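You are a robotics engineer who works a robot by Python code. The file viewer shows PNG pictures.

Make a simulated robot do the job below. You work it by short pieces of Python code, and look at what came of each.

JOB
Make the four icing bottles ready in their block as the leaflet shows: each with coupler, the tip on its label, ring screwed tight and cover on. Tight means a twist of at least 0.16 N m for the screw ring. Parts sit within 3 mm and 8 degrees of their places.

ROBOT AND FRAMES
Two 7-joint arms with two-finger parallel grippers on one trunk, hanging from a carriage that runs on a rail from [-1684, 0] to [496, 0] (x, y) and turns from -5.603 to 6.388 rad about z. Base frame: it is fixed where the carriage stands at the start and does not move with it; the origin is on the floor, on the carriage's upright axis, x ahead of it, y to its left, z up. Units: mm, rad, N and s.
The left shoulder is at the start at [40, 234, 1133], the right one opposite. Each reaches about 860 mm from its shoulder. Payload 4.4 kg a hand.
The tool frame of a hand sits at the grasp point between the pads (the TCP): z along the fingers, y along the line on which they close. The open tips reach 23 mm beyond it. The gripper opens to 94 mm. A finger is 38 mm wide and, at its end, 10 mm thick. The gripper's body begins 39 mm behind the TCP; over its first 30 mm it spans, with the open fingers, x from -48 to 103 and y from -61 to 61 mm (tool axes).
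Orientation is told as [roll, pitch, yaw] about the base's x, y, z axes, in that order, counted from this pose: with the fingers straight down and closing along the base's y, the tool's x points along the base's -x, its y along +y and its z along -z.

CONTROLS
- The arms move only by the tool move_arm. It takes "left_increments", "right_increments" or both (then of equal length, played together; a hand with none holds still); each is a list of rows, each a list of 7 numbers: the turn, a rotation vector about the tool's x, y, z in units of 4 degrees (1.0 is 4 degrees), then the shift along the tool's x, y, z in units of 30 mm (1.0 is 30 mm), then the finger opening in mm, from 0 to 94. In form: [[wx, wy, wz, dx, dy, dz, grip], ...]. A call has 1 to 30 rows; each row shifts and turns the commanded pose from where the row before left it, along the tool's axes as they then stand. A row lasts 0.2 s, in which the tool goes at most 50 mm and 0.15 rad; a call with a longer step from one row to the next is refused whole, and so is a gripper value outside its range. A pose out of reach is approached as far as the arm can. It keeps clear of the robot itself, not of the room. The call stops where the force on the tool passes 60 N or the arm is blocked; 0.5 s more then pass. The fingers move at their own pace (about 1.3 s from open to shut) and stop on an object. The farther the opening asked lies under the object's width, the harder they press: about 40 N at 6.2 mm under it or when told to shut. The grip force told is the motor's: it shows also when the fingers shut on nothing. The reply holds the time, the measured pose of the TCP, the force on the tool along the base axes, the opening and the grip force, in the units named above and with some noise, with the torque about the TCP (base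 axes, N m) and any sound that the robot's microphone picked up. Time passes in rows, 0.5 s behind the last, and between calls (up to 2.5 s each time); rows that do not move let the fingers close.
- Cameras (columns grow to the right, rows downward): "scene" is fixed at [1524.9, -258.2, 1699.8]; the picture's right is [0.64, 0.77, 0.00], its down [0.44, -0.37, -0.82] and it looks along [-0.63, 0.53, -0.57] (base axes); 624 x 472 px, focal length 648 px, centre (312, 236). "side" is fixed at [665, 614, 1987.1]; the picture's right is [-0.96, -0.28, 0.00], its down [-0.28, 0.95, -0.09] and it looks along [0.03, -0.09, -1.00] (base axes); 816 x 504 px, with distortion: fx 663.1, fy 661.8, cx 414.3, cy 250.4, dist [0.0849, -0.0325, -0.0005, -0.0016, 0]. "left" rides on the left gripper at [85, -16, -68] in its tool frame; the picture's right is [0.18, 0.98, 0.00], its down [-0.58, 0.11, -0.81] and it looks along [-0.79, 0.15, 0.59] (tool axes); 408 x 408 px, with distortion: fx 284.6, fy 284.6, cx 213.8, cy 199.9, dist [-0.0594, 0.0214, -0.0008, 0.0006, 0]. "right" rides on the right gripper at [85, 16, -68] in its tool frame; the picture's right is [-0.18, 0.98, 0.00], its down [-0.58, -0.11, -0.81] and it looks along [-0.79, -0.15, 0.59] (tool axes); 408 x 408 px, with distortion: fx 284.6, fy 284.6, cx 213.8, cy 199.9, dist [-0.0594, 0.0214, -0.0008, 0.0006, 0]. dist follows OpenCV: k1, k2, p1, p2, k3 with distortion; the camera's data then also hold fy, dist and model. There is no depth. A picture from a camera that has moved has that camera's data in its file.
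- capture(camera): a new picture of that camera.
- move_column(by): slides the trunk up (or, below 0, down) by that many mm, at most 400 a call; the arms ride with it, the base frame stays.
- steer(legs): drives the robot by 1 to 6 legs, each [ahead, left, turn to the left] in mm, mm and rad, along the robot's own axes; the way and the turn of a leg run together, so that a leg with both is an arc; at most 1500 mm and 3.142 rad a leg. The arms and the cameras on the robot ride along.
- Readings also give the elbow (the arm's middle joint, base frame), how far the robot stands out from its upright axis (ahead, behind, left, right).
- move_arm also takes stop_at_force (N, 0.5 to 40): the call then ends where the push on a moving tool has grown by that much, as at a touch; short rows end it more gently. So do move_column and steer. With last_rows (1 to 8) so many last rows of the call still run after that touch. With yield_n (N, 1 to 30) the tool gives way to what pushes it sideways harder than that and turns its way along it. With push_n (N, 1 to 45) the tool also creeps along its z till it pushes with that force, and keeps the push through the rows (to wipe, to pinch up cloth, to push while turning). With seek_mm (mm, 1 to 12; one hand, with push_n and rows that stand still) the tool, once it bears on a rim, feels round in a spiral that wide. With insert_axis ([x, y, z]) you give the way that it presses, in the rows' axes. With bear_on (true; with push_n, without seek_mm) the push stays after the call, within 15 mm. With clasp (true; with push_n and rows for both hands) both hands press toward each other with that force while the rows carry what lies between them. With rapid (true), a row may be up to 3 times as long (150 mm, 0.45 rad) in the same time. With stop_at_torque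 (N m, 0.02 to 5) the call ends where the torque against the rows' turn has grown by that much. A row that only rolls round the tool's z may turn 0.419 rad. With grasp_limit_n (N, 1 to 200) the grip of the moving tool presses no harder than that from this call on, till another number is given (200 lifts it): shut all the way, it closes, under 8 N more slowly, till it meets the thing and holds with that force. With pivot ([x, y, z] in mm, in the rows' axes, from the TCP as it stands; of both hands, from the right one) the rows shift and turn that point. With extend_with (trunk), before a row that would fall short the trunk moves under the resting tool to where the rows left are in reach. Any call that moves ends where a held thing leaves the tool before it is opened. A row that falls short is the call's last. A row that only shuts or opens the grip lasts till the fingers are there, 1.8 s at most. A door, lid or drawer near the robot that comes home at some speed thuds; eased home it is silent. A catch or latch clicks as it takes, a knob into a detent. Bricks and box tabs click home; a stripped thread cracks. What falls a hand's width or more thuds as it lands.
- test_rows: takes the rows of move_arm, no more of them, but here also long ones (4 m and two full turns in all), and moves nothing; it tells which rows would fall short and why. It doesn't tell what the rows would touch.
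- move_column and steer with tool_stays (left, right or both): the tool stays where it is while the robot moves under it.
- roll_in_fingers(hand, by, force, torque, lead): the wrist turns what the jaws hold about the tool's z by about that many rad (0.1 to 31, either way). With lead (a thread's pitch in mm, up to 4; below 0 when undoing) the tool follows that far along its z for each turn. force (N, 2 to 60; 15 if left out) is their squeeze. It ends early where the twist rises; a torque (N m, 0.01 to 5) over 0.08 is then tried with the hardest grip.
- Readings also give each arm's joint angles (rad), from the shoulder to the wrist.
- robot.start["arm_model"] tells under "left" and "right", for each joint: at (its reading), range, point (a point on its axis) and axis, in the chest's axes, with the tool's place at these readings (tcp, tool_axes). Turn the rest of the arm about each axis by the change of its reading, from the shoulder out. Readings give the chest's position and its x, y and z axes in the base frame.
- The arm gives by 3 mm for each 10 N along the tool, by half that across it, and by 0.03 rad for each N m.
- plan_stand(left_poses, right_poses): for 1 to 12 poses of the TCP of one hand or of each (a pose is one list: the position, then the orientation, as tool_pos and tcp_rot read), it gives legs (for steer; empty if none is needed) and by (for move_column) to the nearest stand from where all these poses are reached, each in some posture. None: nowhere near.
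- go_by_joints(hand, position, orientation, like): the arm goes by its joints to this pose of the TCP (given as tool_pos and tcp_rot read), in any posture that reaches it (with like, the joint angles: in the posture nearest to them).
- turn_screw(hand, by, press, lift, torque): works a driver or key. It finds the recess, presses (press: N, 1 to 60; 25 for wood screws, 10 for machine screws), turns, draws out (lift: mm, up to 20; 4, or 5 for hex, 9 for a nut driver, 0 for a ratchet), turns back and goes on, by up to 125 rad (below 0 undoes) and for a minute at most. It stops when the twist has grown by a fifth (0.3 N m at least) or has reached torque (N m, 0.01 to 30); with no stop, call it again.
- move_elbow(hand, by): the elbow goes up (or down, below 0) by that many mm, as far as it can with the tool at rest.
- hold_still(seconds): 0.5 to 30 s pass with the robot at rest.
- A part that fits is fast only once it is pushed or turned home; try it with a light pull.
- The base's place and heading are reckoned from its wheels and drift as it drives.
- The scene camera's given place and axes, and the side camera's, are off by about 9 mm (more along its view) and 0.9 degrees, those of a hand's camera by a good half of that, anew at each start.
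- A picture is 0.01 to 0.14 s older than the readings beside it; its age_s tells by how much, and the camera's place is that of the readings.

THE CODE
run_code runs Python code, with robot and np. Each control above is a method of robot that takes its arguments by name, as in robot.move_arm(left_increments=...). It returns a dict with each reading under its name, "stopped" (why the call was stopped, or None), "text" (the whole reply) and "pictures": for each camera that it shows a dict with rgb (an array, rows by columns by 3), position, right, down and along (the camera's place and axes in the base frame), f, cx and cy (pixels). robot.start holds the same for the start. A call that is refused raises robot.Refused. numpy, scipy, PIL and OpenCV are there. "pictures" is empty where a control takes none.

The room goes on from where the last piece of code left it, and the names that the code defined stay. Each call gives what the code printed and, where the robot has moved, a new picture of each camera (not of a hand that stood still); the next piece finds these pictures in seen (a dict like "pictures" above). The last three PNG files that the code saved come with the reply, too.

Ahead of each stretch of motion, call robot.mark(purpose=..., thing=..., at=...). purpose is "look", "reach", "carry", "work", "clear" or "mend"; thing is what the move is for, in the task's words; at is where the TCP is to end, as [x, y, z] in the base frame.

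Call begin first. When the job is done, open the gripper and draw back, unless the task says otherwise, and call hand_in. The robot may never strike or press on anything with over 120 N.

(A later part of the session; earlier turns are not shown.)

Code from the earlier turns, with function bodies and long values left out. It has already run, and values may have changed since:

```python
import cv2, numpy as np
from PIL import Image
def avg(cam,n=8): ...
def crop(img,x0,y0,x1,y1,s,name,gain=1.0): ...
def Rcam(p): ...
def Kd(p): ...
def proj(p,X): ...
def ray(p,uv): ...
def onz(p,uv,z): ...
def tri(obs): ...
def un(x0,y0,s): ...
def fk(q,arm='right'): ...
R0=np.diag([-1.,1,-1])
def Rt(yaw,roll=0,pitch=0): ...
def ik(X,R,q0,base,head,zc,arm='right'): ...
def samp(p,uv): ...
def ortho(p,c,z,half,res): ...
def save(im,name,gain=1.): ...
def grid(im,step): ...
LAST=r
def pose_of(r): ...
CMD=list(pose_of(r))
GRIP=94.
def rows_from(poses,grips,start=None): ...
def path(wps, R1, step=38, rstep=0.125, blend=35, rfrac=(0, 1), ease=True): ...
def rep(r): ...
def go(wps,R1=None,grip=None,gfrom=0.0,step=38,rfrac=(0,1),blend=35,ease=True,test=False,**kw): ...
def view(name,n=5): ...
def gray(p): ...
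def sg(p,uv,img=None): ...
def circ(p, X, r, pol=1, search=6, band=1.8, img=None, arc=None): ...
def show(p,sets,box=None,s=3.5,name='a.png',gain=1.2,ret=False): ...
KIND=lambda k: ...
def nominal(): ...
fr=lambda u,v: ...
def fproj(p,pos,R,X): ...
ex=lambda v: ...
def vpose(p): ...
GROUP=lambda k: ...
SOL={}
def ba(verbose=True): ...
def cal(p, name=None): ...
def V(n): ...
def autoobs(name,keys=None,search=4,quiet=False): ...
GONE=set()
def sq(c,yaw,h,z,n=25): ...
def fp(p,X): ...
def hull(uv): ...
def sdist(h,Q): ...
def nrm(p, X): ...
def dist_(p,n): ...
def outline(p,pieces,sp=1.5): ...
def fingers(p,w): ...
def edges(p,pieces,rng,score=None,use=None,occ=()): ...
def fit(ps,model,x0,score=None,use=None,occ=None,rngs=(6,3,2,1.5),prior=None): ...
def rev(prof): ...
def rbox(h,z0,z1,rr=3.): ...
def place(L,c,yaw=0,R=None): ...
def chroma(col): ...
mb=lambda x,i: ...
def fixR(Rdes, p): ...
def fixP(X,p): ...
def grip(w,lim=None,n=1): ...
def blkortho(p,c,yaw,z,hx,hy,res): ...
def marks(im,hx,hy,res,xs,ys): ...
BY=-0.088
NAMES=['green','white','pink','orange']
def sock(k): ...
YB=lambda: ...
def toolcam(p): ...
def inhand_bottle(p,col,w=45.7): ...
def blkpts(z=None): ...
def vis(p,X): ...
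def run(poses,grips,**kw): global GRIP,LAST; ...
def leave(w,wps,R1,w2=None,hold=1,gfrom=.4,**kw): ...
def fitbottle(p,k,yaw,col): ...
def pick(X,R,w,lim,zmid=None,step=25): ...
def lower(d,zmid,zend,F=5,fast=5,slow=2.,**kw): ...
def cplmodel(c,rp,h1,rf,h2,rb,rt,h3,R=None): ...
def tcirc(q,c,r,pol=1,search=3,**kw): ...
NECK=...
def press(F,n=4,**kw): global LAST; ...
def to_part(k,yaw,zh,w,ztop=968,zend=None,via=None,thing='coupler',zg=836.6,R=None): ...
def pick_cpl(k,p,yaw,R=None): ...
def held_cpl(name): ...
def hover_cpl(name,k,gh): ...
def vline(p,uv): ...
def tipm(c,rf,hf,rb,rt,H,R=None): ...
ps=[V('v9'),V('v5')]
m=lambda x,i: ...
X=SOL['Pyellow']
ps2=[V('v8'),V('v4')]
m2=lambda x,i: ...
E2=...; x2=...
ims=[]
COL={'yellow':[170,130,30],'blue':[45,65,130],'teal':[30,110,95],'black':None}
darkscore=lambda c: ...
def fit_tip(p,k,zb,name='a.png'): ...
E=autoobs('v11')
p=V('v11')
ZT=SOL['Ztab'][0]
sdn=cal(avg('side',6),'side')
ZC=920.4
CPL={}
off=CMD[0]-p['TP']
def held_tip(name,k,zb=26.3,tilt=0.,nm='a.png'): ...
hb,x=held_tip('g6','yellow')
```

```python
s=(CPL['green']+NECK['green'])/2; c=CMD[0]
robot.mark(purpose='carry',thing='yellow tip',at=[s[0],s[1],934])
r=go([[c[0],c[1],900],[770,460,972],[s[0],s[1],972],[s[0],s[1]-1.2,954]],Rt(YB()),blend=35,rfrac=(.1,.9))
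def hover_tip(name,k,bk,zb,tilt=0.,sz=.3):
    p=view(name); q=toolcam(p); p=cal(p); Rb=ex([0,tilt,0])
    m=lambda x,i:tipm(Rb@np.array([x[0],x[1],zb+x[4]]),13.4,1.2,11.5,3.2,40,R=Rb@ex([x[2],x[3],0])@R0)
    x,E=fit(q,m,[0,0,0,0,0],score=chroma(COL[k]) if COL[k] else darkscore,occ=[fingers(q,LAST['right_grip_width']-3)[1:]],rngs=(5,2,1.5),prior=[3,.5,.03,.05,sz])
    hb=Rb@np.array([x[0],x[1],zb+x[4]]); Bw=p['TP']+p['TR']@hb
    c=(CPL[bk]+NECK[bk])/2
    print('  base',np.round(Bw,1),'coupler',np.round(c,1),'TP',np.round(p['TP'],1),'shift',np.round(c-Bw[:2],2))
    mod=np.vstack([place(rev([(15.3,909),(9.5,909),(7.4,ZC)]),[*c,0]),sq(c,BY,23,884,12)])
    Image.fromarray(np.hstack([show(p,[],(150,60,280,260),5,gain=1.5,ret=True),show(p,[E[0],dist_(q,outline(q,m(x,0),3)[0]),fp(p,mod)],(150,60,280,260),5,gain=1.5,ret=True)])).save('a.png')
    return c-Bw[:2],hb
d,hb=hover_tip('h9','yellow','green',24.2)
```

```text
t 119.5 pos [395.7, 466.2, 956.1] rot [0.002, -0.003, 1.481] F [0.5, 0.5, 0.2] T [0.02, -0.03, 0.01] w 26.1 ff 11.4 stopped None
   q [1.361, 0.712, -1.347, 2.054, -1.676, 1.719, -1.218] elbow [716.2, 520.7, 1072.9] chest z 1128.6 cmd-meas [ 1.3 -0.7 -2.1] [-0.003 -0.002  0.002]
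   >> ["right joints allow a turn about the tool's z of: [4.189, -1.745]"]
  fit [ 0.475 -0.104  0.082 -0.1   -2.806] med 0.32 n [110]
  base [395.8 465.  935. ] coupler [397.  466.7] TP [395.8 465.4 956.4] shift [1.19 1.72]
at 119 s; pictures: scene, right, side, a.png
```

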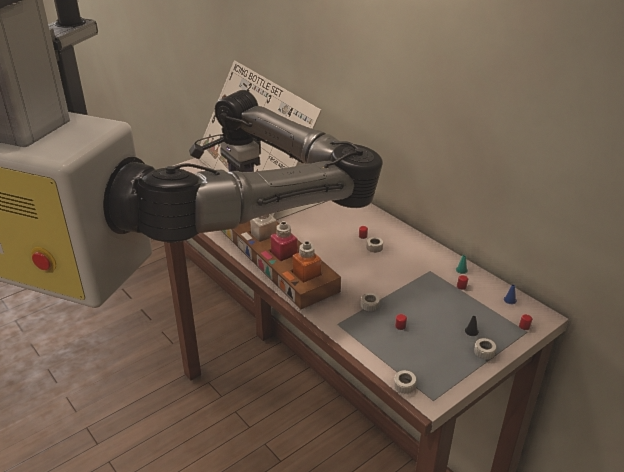

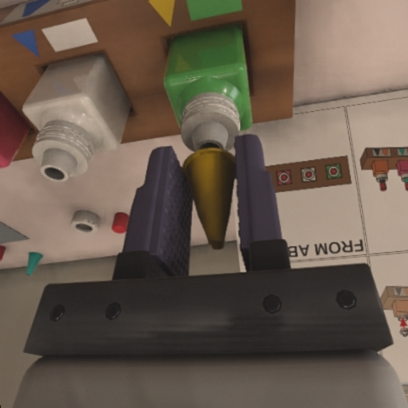

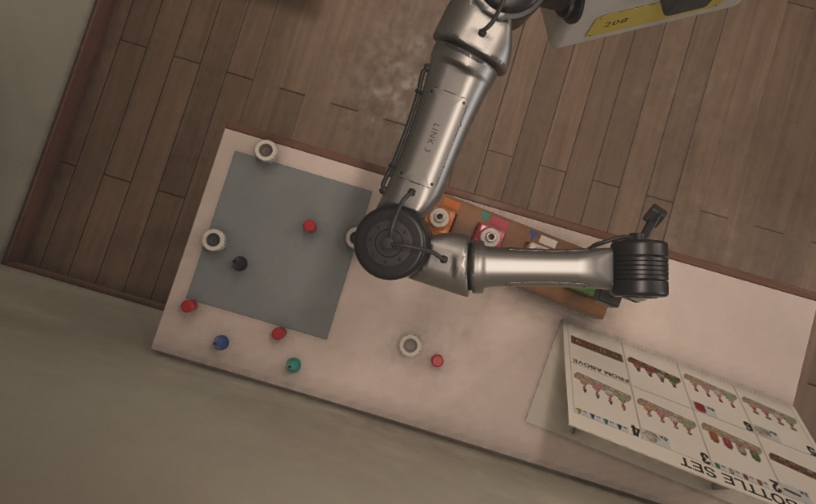

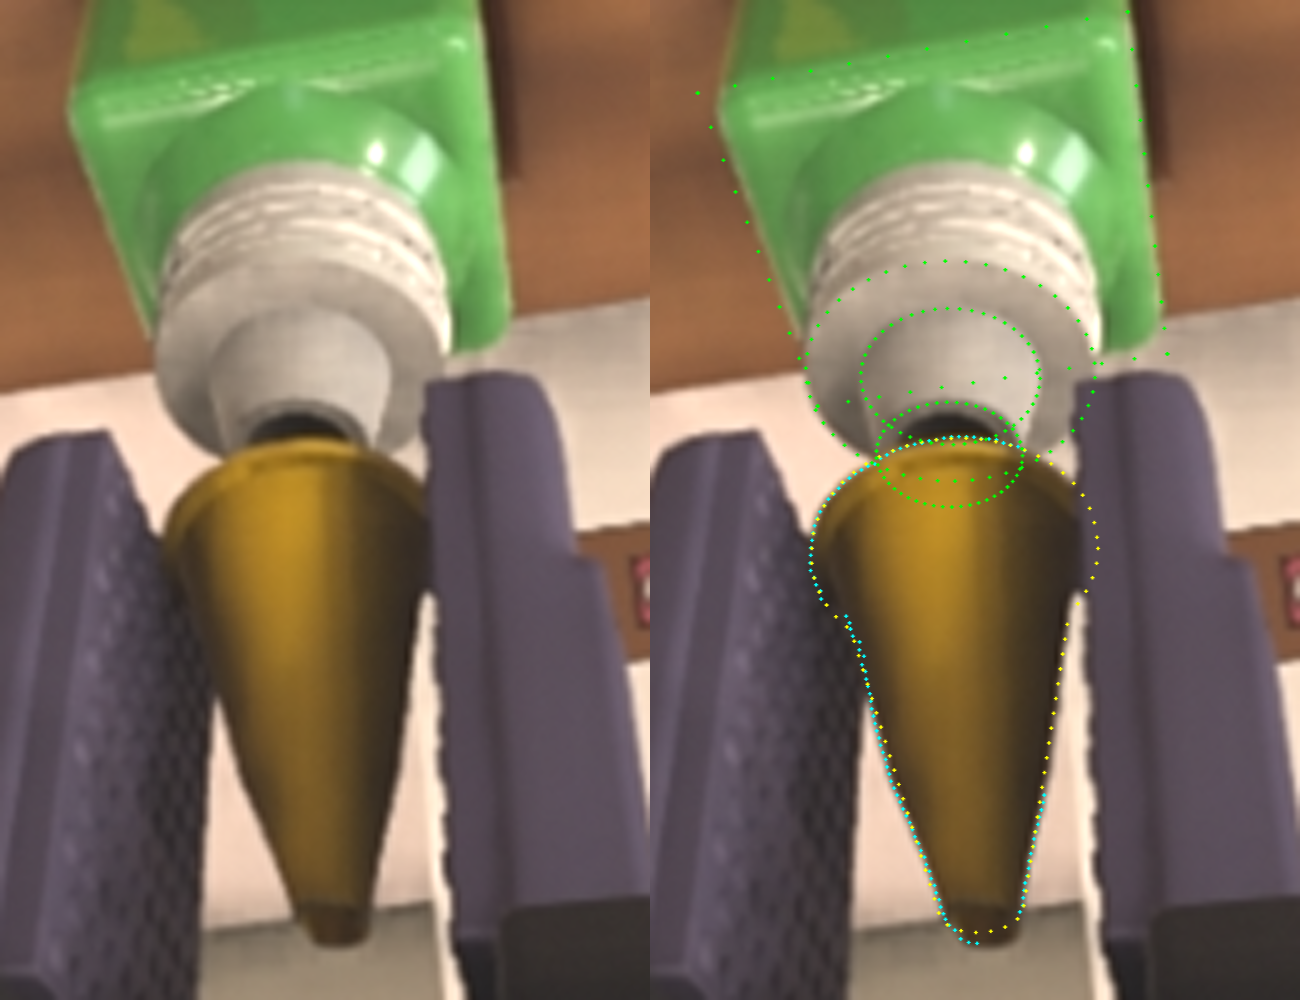

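```python
CMD[0][2]=956.2
r=lower([1.2,.7],937,927,F=4,fast=4,slow=1.5)
p=view('i9'); show(p,[],(150,80,280,270),5,'a.png',gain=1.5)
```

```text
t 122.2 pos [397.7, 467.1, 931.5] rot [0.002, -0.003, 1.481] F [0.1, 0.0, 1.0] T [0.0, -0.03, -0.03] w 26.1 ff 11.4 stopped stopped in row 11 (right hand): the force on the tool changed by as much as was asked; the commanded pose now lies on the row's line, as far along as the tool got
   q [1.321, 0.721, -1.368, 2.051, -1.726, 1.686, -1.232] elbow [717.7, 519.9, 1059.9] chest z 1128.5 cmd-meas [ 0.1 -0.7  0. ] [-0.003 -0.001  0.001]
   >> ["right joints allow a turn about the tool's z of: [4.189, -1.745]", "stopped in row 11 (right hand): the force on the tool changed by as much as was asked; the commanded pose now lies on the row's line, as far along as the tool got"]
at 122 s; pictures: scene, right, side, a.png
```

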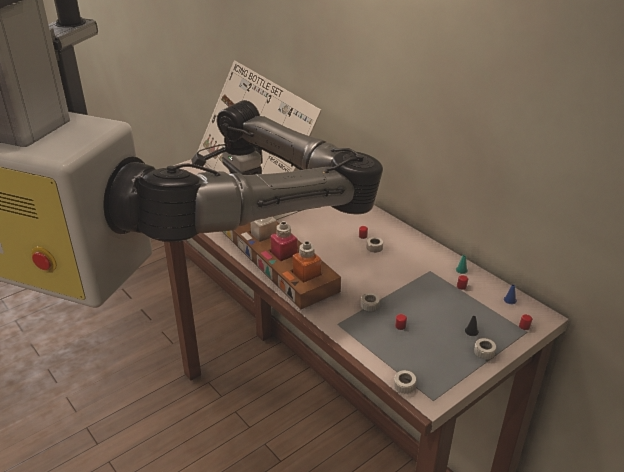

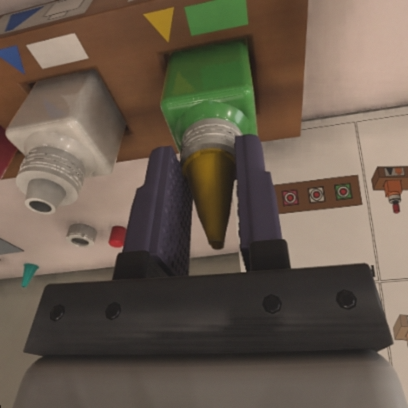

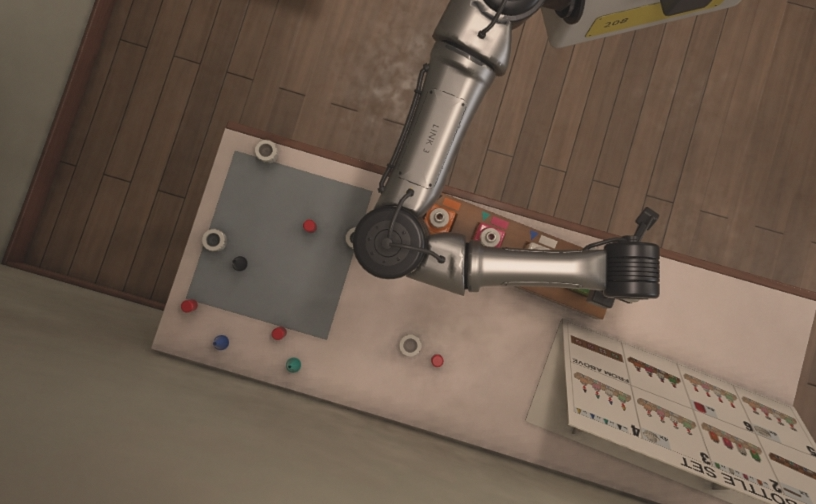

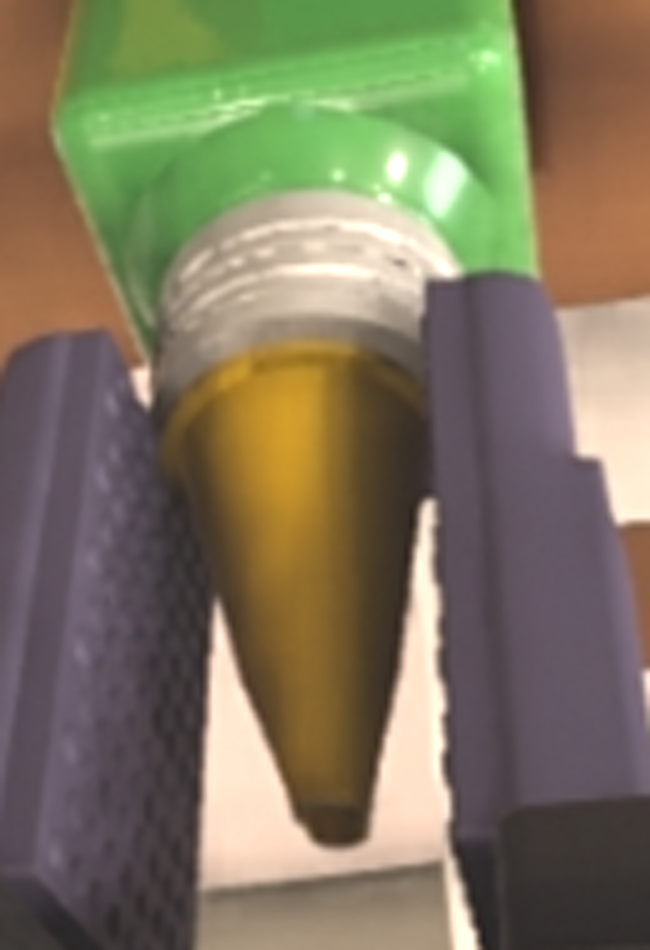

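```python
robot.mark(purpose='clear',thing='yellow tip',at=[397,467,985])
r=grip(42)
TILT=np.radians(12)
RT_=lambda yaw:Rt(yaw)@ex([0,-TILT,0])
def tip_tcp(xy,R,zb): return np.array([xy[0],xy[1],zb+8])-R@np.array([-4,0,23.])
X=SOL['Pblue']; print(X)
for yaw in[1.3,1.4,1.5]:
    q,e,el=ik(tip_tcp(X,RT_(yaw),ZT),RT_(yaw),np.array([.95,1.45,-1.25,1.0,-1.45,1.3,-2.7]),(486.4,.8),2.091,1130); print(yaw,np.round(q,2),round(e,1),np.round(el))
Rb_=RT_(1.33); T=tip_tcp(X,Rb_,ZT); print(T); c=CMD[0]
wps=[[c[0],c[1],990],[520,505,988],[T[0]-10,T[1]-35,935],[T[0],T[1]-6,T[2]+50]]
ps=path(wps+[T],Rb_,rfrac=(.1,.8),blend=30); print(len(ps),robot.test_rows(right_increments=rows_from(ps,[40]*len(ps)))['text'])
```

```text
t 122.9 pos [398.0, 467.2, 931.1] rot [0.002, -0.003, 1.481] F [0.0, 0.3, -1.1] T [0.01, -0.01, 0.0] w 41.9 ff 0.1 stopped None
   q [1.321, 0.723, -1.368, 2.054, -1.726, 1.686, -1.23] elbow [718.5, 516.1, 1060.3] chest z 1128.6 cmd-meas [-0.2 -0.8  0.4] [-0.003 -0.001  0.001]
   >> ["right joints allow a turn about the tool's z of: [4.189, -1.745]"]
[971.93774965 750.478654   839.86188618]
1.3 [ 0.93  1.42 -1.26  1.   -1.55  1.06 -2.77] 0.0 [ 950.  398. 1087.]
1.4 [ 0.92  1.42 -1.25  0.99 -1.52  1.05 -2.89] 0.0 [ 951.  397. 1087.]
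1.5 [ 0.69  1.41 -0.95  0.99 -1.57  1.08 -3.  ] 1.6 [ 953.  393. 1076.]
[969.86430546 742.03494684 829.52139993]
22 every row is in reach
at 123 s; pictures: scene, right, side
```

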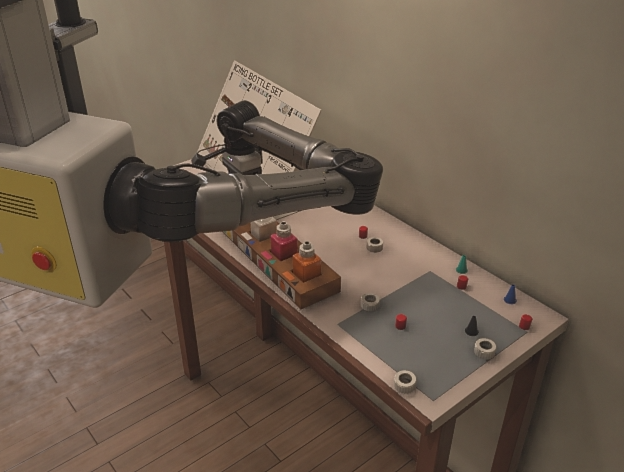

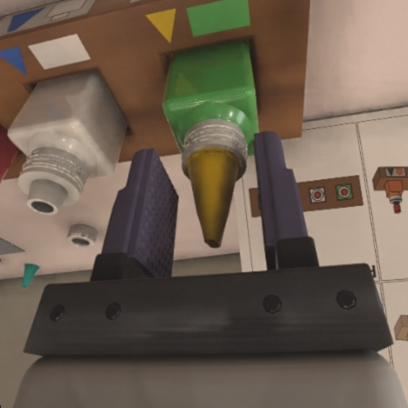

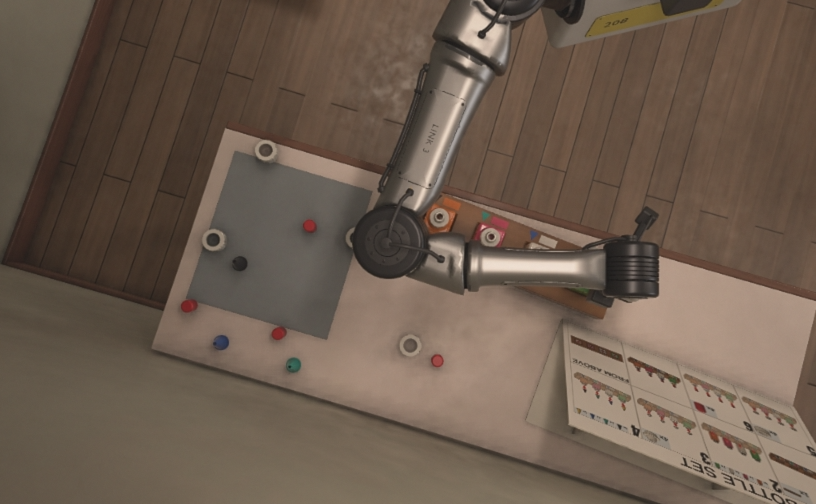

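```python
robot.mark(purpose='reach',thing='blue tip',at=[float(v) for v in T])
r=go(wps,Rb_,grip=38,gfrom=.3,rfrac=(.1,.8),blend=30)
p=view('v12'); p=V('v12')
def fit_tip(p,k,zb,name='a.png'):
    X=SOL['P'+k]; m=lambda x,i:tipm([x[0],x[1],zb],13.2,1.2,x[2],x[3],x[4])
    x,E=fit(p,m,[X[0],X[1],11.3,3.2,40.3],score=chroma(COL[k]) if COL[k] else darkscore,occ=[fingers(p,GRIP)],rngs=(6,3,1.5),prior=[4,4,.3,.3,.5])
    show(p,[E[0],dist_(p,outline(p,m(x,0),3)[0])],(60,20,360,240),4.2,name,gain=1.3); return x
x=fit_tip(p,'blue',ZT-.3); print(p['TP'],CMD[0])
```

```text
t 127.4 pos [968.9, 735.5, 879.6] rot [0.003, -0.207, 1.325] F [0.2, 0.1, -0.3] T [0.0, -0.02, -0.01] w 39.2 ff 0.1 stopped None
   q [1.038, 1.489, -1.265, 1.091, -1.58, 1.157, -2.766] elbow [964.2, 385.6, 1107.4] chest z 1128.6 cmd-meas [ 1.   0.5 -0.1] [ 0.002 -0.003  0.004]
   >> ["right joints allow a turn about the tool's z of: [5.76, -0.175]"]
  fit [972.445 752.273  11.52    3.414  39.074] med 0.23 n [132]
[969.82815115 735.6256213  879.67460896] [969.57501383 735.87446279 879.54497995]
at 127 s; pictures: scene, right, side, a.png
```

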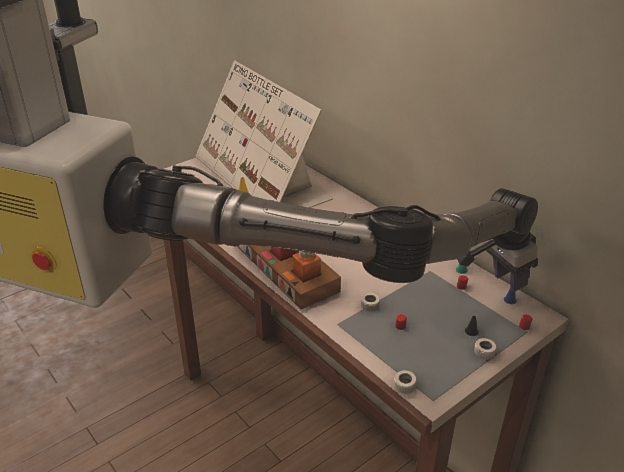

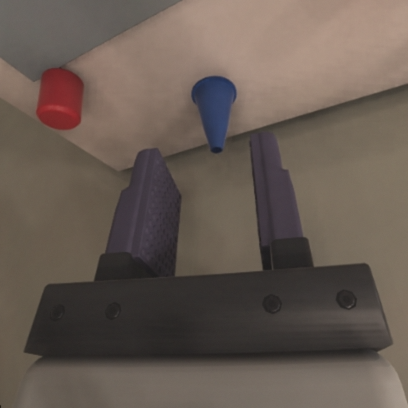

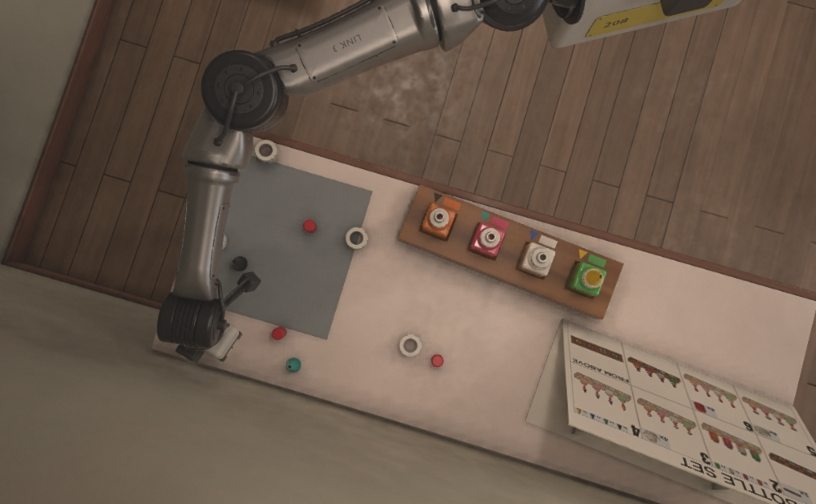

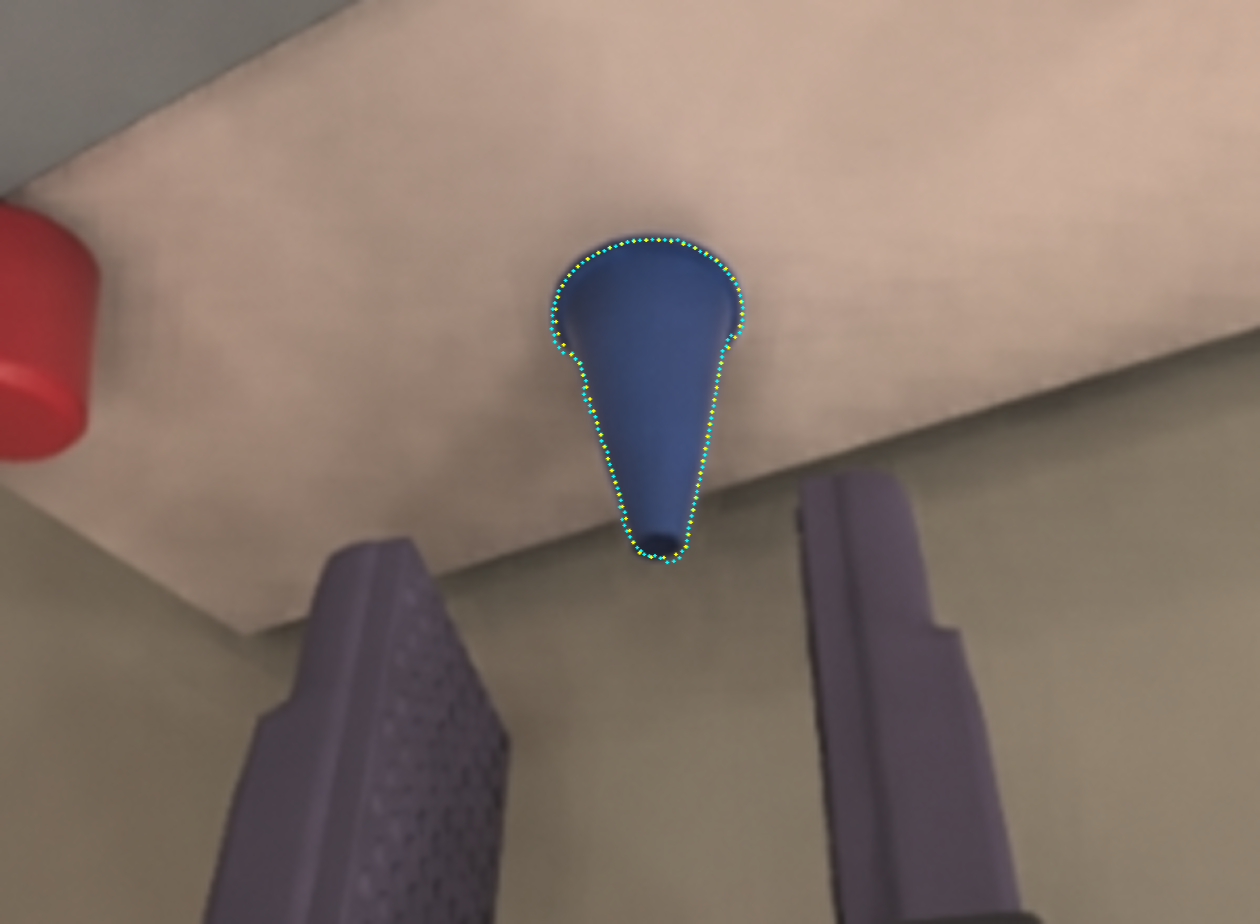

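```python
XB=np.array([972.2,751.3]); T=tip_tcp(XB,Rb_,ZT)+.6*(CMD[0]-p['TP'])
ps=path([T+[0,0,30],T],Rb_,step=6,blend=10,ease=False)
r=run(ps,[36]*len(ps),stop_at_force=6)
assert not r['stopped']
r=grip(0,10); GONE.add('blue')
def held_tip(name,k,xy,zb,nm='a.png'):
    p=view(name); q=toolcam(p); pw=cal(p)
    b0=pw['TR'].T@(np.array([*xy,zb])-pw['TP']); R0_=pw['TR'].T
    m=lambda x,i:tipm(b0+R0_@[x[0],x[1],0],13.2,1.2,11.4,3.2,40,R=R0_@ex([x[2],x[3],0]))
    x,E=fit(q,m,[0,0,0,0],score=chroma(COL[k]) if COL[k] else darkscore,occ=[fingers(q,LAST['right_grip_width']-3)[1:]],rngs=(4,2,1.5),prior=[2,2,.03,.03])
    show(q,[E[0],dist_(q,outline(q,m(x,0),3)[0])],(150,100,280,270),5,nm,gain=1.6); hb=b0+R0_@[x[0],x[1],0]; print('  base in tool',np.round(hb,1),np.round(b0,1)); return hb,R0_
hb,Rh=held_tip('g7','blue',XB,ZT-.3)
```

```text
t 129.8 pos [969.2, 742.3, 828.4] rot [0.003, -0.207, 1.325] F [-0.6, 0.0, 0.0] T [-0.03, 0.0, 0.0] w 35.9 ff 0.1 stopped None
   q [0.962, 1.412, -1.29, 0.981, -1.534, 1.056, -2.81] elbow [950.0, 397.6, 1082.9] chest z 1128.6 cmd-meas [0.8 0.7 1. ] [ 0.002 -0.003  0.004]
   >> ["right joints allow a turn about the tool's z of: [5.76, -0.175]"]
t 131.6 pos [969.2, 744.3, 829.0] rot [0.0, -0.208, 1.335] F [-0.5, 0.7, -0.3] T [0.02, -0.02, 0.01] w 20.9 ff 9.2 stopped None
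   q [0.962, 1.41, -1.288, 0.979, -1.534, 1.056, -2.82] elbow [947.8, 401.7, 1084.8] chest z 1128.6 cmd-meas [ 0.8 -1.3  0.4] [ 0.001 -0.    -0.005]
   >> ["right joints allow a turn about the tool's z of: [5.76, -0.175]"]
  fit [ 0.715  3.366  0.079 -0.049] med 0.19 n [77]
  base in tool [-4.5 -0.7 30.8] [-1.1 -0.8 30.1]
at 132 s; pictures: scene, right, side, a.png
```

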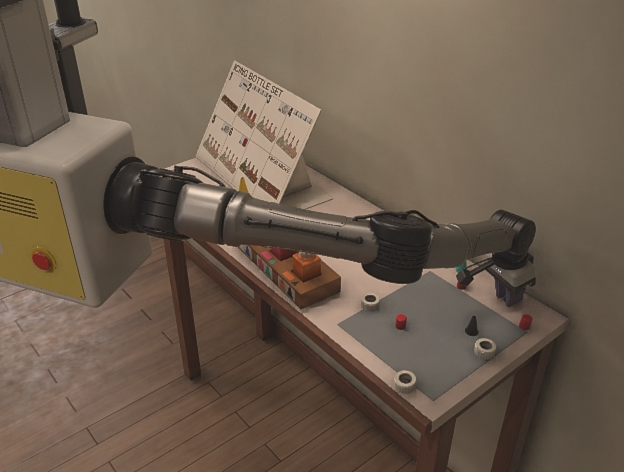

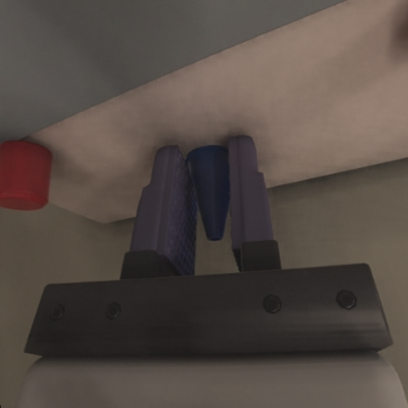

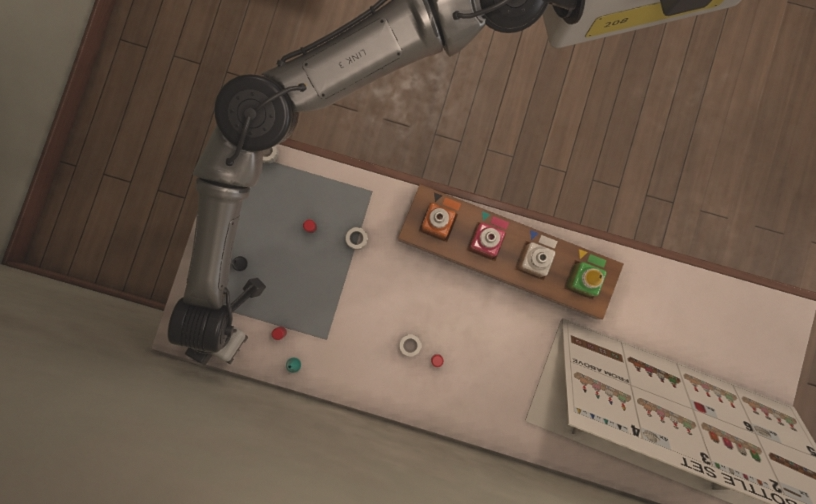

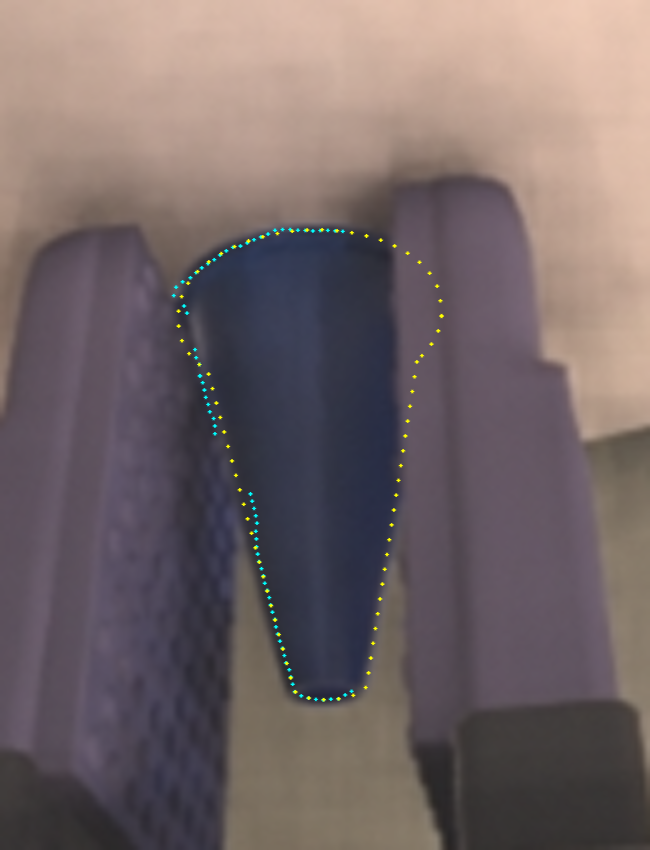

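```python
hb=np.array([-2.8,-.4,30.5]); Rp=RT_(YB()); s=(CPL['white']+NECK['white'])/2; c=CMD[0]
Tp=np.array([*s,930.])-Rp@hb; print(Tp)
robot.mark(purpose='carry',thing='blue tip',at=[float(Tp[0]),float(Tp[1]),float(Tp[2]-21)])
r=go([[c[0]-3,c[1]-8,900],[720,590,985],[Tp[0],Tp[1],982],Tp],Rp,blend=35,rfrac=(.15,.9))
def hover_tip(name,k,bk,hb):
    p=view(name); q=toolcam(p); p=cal(p); R0_=p['TR'].T
    m=lambda x,i:tipm(hb+x[:3],13.3,1.2,11.4,3.2,40,R=R0_@ex([x[3],x[4],0]))
    x,E=fit(q,m,[0,0,0,0,0],occ=[fingers(q,LAST['right_grip_width']-3)[1:]],score=darkscore,rngs=(4,2,1.5),prior=[2,.5,.2,.03,.03])
    h2=hb+x[:3]; Bw=p['TP']+p['TR']@h2; c=(CPL[bk]+NECK[bk])/2
    print('  in tool',np.round(h2,1),'base',np.round(Bw,1),'coupler',np.round(c,1),'TP',np.round(p['TP'],1),'shift',np.round(c-Bw[:2],2))
    mod=place(rev([(15.3,909),(9.5,909),(7.4,ZC)]),[*c,0])
    Image.fromarray(np.hstack([show(p,[],(150,60,280,260),5,gain=1.6,ret=True),show(p,[E[0],dist_(q,outline(q,m(x,0),3)[0]),fp(p,mod)],(150,60,280,260),5,gain=1.6,ret=True)])).save('a.png')
    return c-Bw[:2],h2
d,h2=hover_tip('h10','blue','white',hb)
```

```text
[485.80217305 449.94925642 959.25134909]
t 135.7 pos [486.6, 449.7, 959.7] rot [0.003, -0.211, 1.482] F [1.4, 0.4, 0.0] T [0.01, 0.03, 0.03] w 20.8 ff 9.2 stopped None
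   q [1.323, 0.934, -1.325, 2.368, -1.836, 1.794, -1.157] elbow [796.8, 502.4, 1073.7] chest z 1128.5 cmd-meas [-0.8  0.2 -0.4] [-0.002 -0.003  0.   ]
   >> ["right joints allow a turn about the tool's z of: [4.189, -1.92]"]
  fit [ 0.147 -0.02  -0.05   0.01   0.006] med 0.14 n [56]
  in tool [-2.7 -0.4 30.5] base [488.  458.1 930.2] coupler [487. 459.] TP [486.9 449.2 959.4] shift [-1.02  0.89]
at 136 s; pictures: scene, right, side, a.png
```

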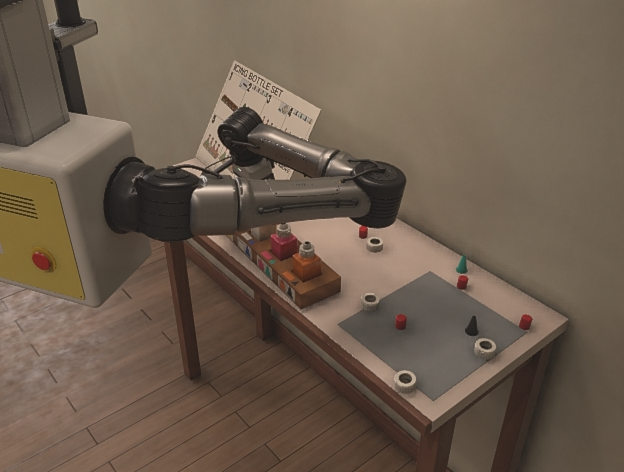

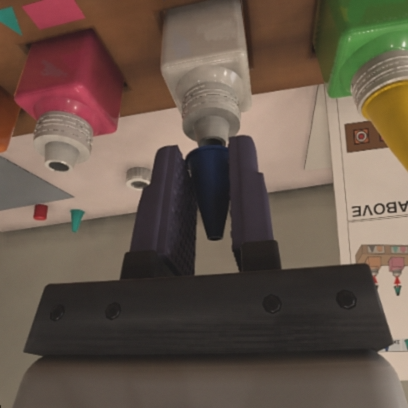

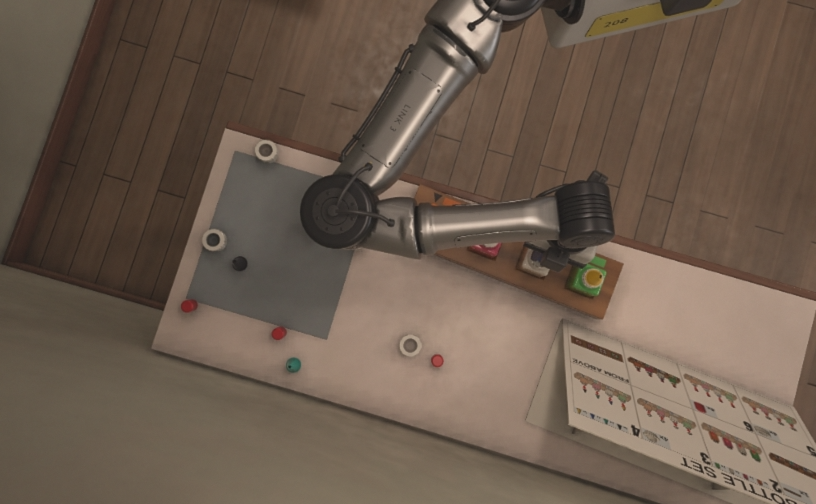

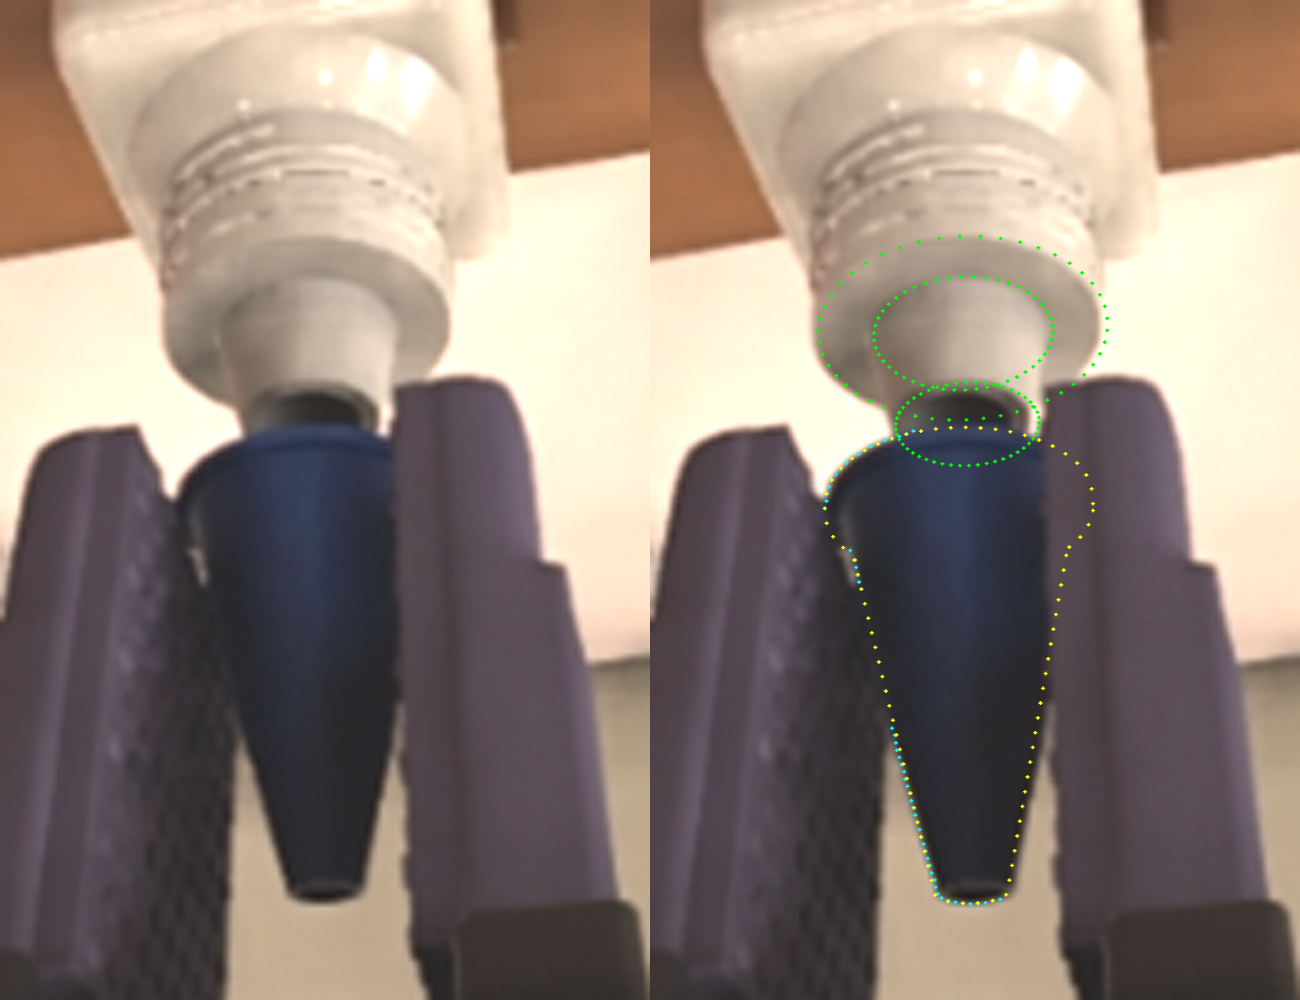

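```python
r=lower([-.5,.8],942,933,F=4,fast=4,slow=1.5)
assert r['stopped'] and r['right_tool_pos'][2]<940.5
robot.mark(purpose='clear',thing='blue tip',at=[486,450,990])
r=grip(40)
p=view('i10'); show(p,[],(150,80,280,270),4.5,'b.png',gain=1.5)
X=SOL['Pteal']; Rb_=RT_(1.55); T=tip_tcp(X,Rb_,ZT); c=CMD[0]
wps=[[c[0],c[1],995],[570,515,990],[T[0]-8,T[1]-35,935],[T[0],T[1]-6,T[2]+50]]
ps=path(wps+[T],Rb_,rfrac=(.1,.8),blend=30); t=robot.test_rows(right_increments=rows_from(ps,[40]*len(ps)))['text']; print(t); assert t.startswith('every')
robot.mark(purpose='reach',thing='teal tip',at=[float(v) for v in T])
r=go(wps,Rb_,grip=36,gfrom=.3,rfrac=(.1,.8),blend=30)
p=view('v13'); p=V('v13'); x=fit_tip(p,'teal',ZT-.3); print(p['TP'],CMD[0],X)
```

```text
t 138.3 pos [485.8, 450.3, 939.0] rot [0.003, -0.209, 1.484] F [-0.4, -0.4, -0.1] T [-0.02, 0.0, 0.03] w 20.8 ff 9.0 stopped stopped in row 10 (right hand): the force on the tool changed by as much as was asked; the commanded pose now lies on the row's line, as far along as the tool got
   q [1.279, 0.935, -1.353, 2.361, -1.899, 1.765, -1.164] elbow [797.3, 499.2, 1065.6] chest z 1128.4 cmd-meas [-0.3  0.4  0. ] [ 0.001 -0.002 -0.002]
   >> ["right joints allow a turn about the tool's z of: [4.189, -1.92]", "stopped in row 10 (right hand): the force on the tool changed by as much as was asked; the commanded pose now lies on the row's line, as far along as the tool got"]
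t 139.0 pos [485.8, 450.3, 938.9] rot [0.003, -0.209, 1.484] F [0.0, -0.2, 0.6] T [-0.03, 0.01, 0.02] w 39.7 ff 0.1 stopped None
   q [1.279, 0.935, -1.353, 2.361, -1.901, 1.763, -1.164] elbow [797.3, 499.2, 1065.6] chest z 1128.5 cmd-meas [-0.3  0.4  0.1] [ 0.001 -0.002 -0.002]
   >> ["right joints allow a turn about the tool's z of: [4.189, -1.92]"]
every row is in reach
t 142.5 pos [840.3, 739.5, 878.6] rot [-0.002, -0.209, 1.55] F [-0.3, 0.6, 0.9] T [-0.01, 0.01, -0.03] w 36.6 ff 0.0 stopped None
   q [1.124, 1.417, -1.314, 1.346, -1.698, 1.19, -2.651] elbow [945.3, 404.8, 1101.6] chest z 1131.2 cmd-meas [-2.  -1.   0.9] [0.    0.002 0.   ]
   >> ["right joints allow a turn about the tool's z of: [5.585, -0.349]"]
  fit [838.493 755.207  11.189   3.803  39.686] med 0.22 n [134]
[840.80073573 739.1554481  878.82862142] [838.88256545 738.81718878 879.24497995] [838.45589536 753.21723461 840.06695793]
at 142 s; pictures: scene, right, side, b.png, a.png
```

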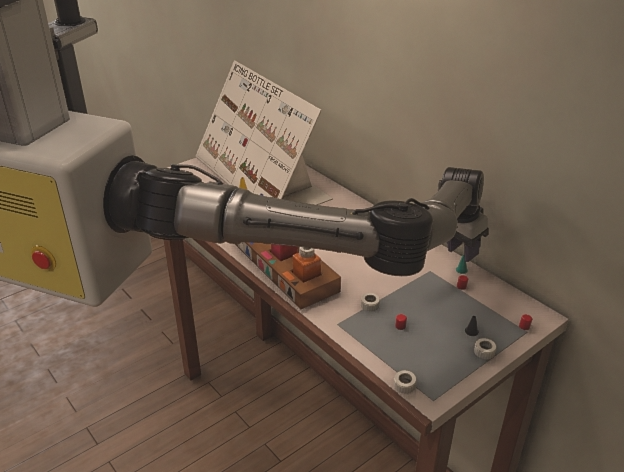

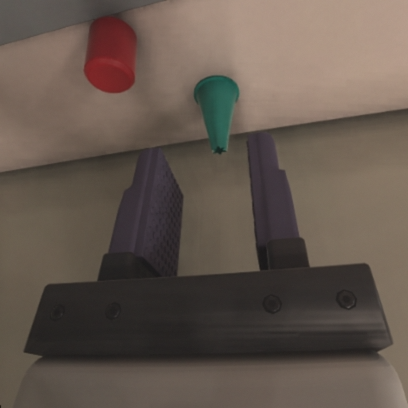

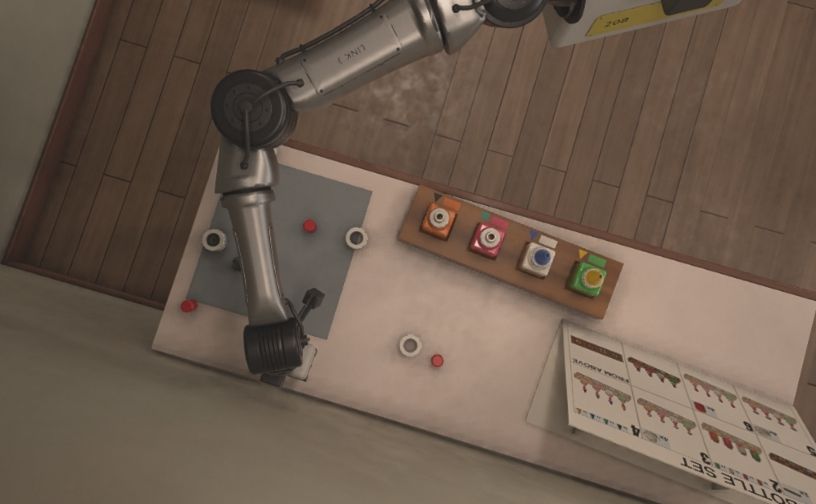

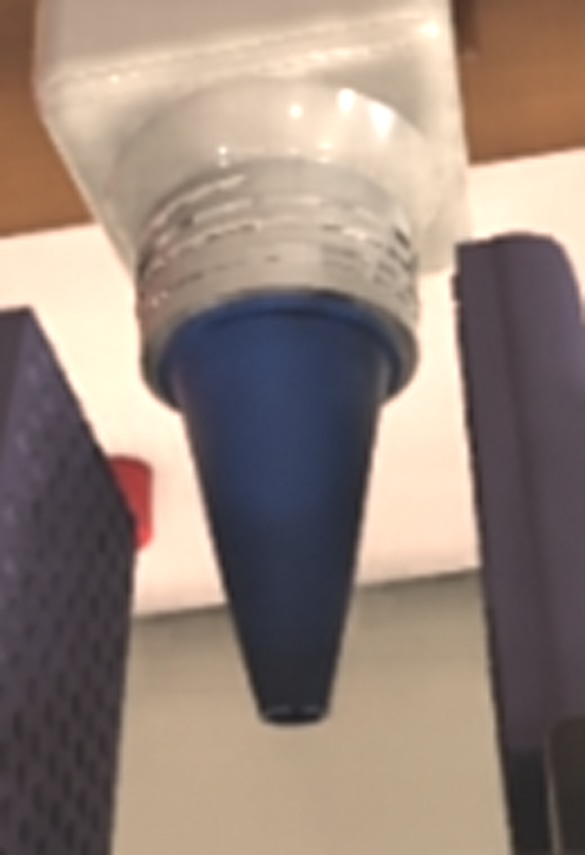

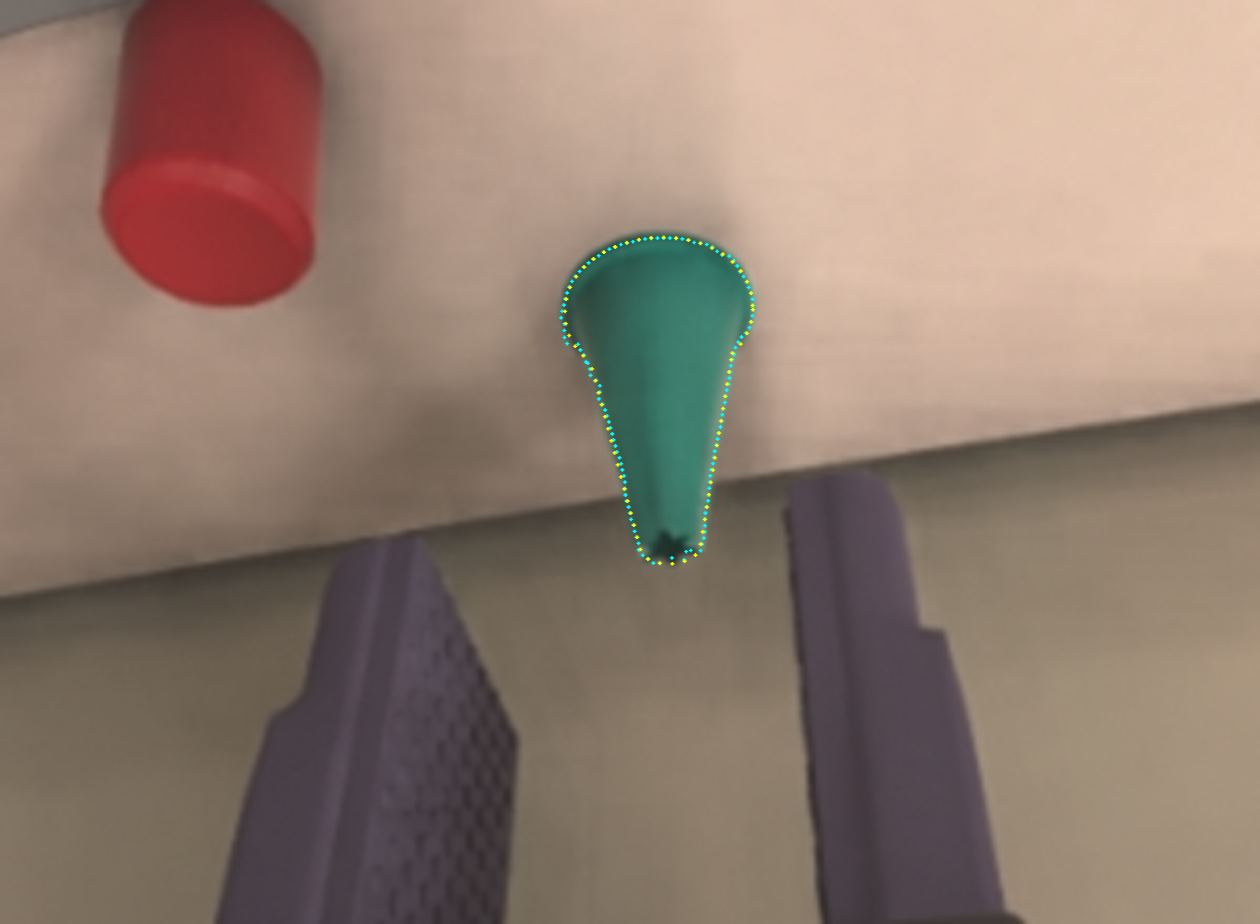

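```python
XB=np.array([838.5,754.2]); T=tip_tcp(XB,Rb_,ZT)+.8*(CMD[0]-p['TP'])
ps=path([T+[0,0,30],T],Rb_,step=6,blend=10,ease=False)
r=run(ps,[34]*len(ps),stop_at_force=6)
assert not r['stopped']
r=grip(0,10); GONE.add('teal')
hb_,Rh=held_tip('g8','teal',XB,ZT-.3,'b.png')
assert 18<r['right_grip_width']<23
hb=np.array([-2.8,-.3,30.5]); Rp=RT_(.85); s=(CPL['pink']+NECK['pink'])/2; c=CMD[0]
Tp=np.array([*s,930.])-Rp@hb; print(Tp)
wps=[[c[0]-3,c[1]-8,905],[660,560,990],[Tp[0],Tp[1],985],Tp]
ps=path(wps+[Tp-[0,0,22]],Rp,rfrac=(.2,.85),blend=35); t=robot.test_rows(right_increments=rows_from(ps,[0]*len(ps)))['text']; print(t); assert t.startswith('every')
robot.mark(purpose='carry',thing='teal tip',at=[float(Tp[0]),float(Tp[1]),float(Tp[2]-21)])
r=go(wps,Rp,blend=35,rfrac=(.2,.85))
d,h2=hover_tip('h11','teal','pink',hb)
```

```text
t 144.9 pos [836.0, 745.4, 827.7] rot [-0.003, -0.209, 1.55] F [0.8, -0.2, -0.9] T [0.02, 0.0, -0.01] w 33.7 ff 0.0 stopped None
   q [1.051, 1.356, -1.339, 1.267, -1.696, 1.087, -2.66] elbow [935.4, 414.9, 1083.8] chest z 1131.2 cmd-meas [ 0.8 -0.2  2.2] [0.001 0.003 0.001]
   >> ["right joints allow a turn about the tool's z of: [5.585, -0.349]"]
t 146.5 pos [836.6, 745.2, 829.3] rot [0.002, -0.215, 1.548] F [-0.5, 0.3, 0.7] T [-0.03, 0.01, -0.02] w 19.8 ff 10.8 stopped None
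   q [1.049, 1.36, -1.337, 1.272, -1.693, 1.08, -2.66] elbow [936.2, 416.8, 1085.5] chest z 1131.2 cmd-meas [0.2 0.  0.6] [-0.006 -0.002  0.002]
   >> ["right joints allow a turn about the tool's z of: [5.585, -0.349]"]
  fit [ 0.43  -0.111 -0.041 -0.025] med 0.49 n [84]
  base in tool [-2.8 -1.3 31. ] [-2.9 -0.9 31. ]
[570.5001485  444.1085995  959.25134909]
every row is in reach
t 149.8 pos [570.3, 442.9, 957.8] rot [0.004, -0.211, 0.853] F [0.0, -0.2, 0.3] T [0.0, -0.04, 0.01] w 19.4 ff 10.6 stopped None
   q [1.244, 1.147, -1.251, 2.468, -1.766, 1.855, -0.634] elbow [868.7, 465.1, 1081.7] chest z 1130.7 cmd-meas [0.2 1.2 1.5] [-0.004 -0.002 -0.004]
   >> ["right joints allow a turn about the tool's z of: [3.665, -2.269]"]
  fit [ 0.169 -0.019  1.41  -0.077  0.131] med 0.18 n [61]
  in tool [-2.6 -0.3 31.9] base [576.4 449.8 927.6] coupler [576.7 450.7] TP [570.1 443.  958.3] shift [0.35 0.92]
at 150 s; pictures: scene, right, side, b.png, a.png
```

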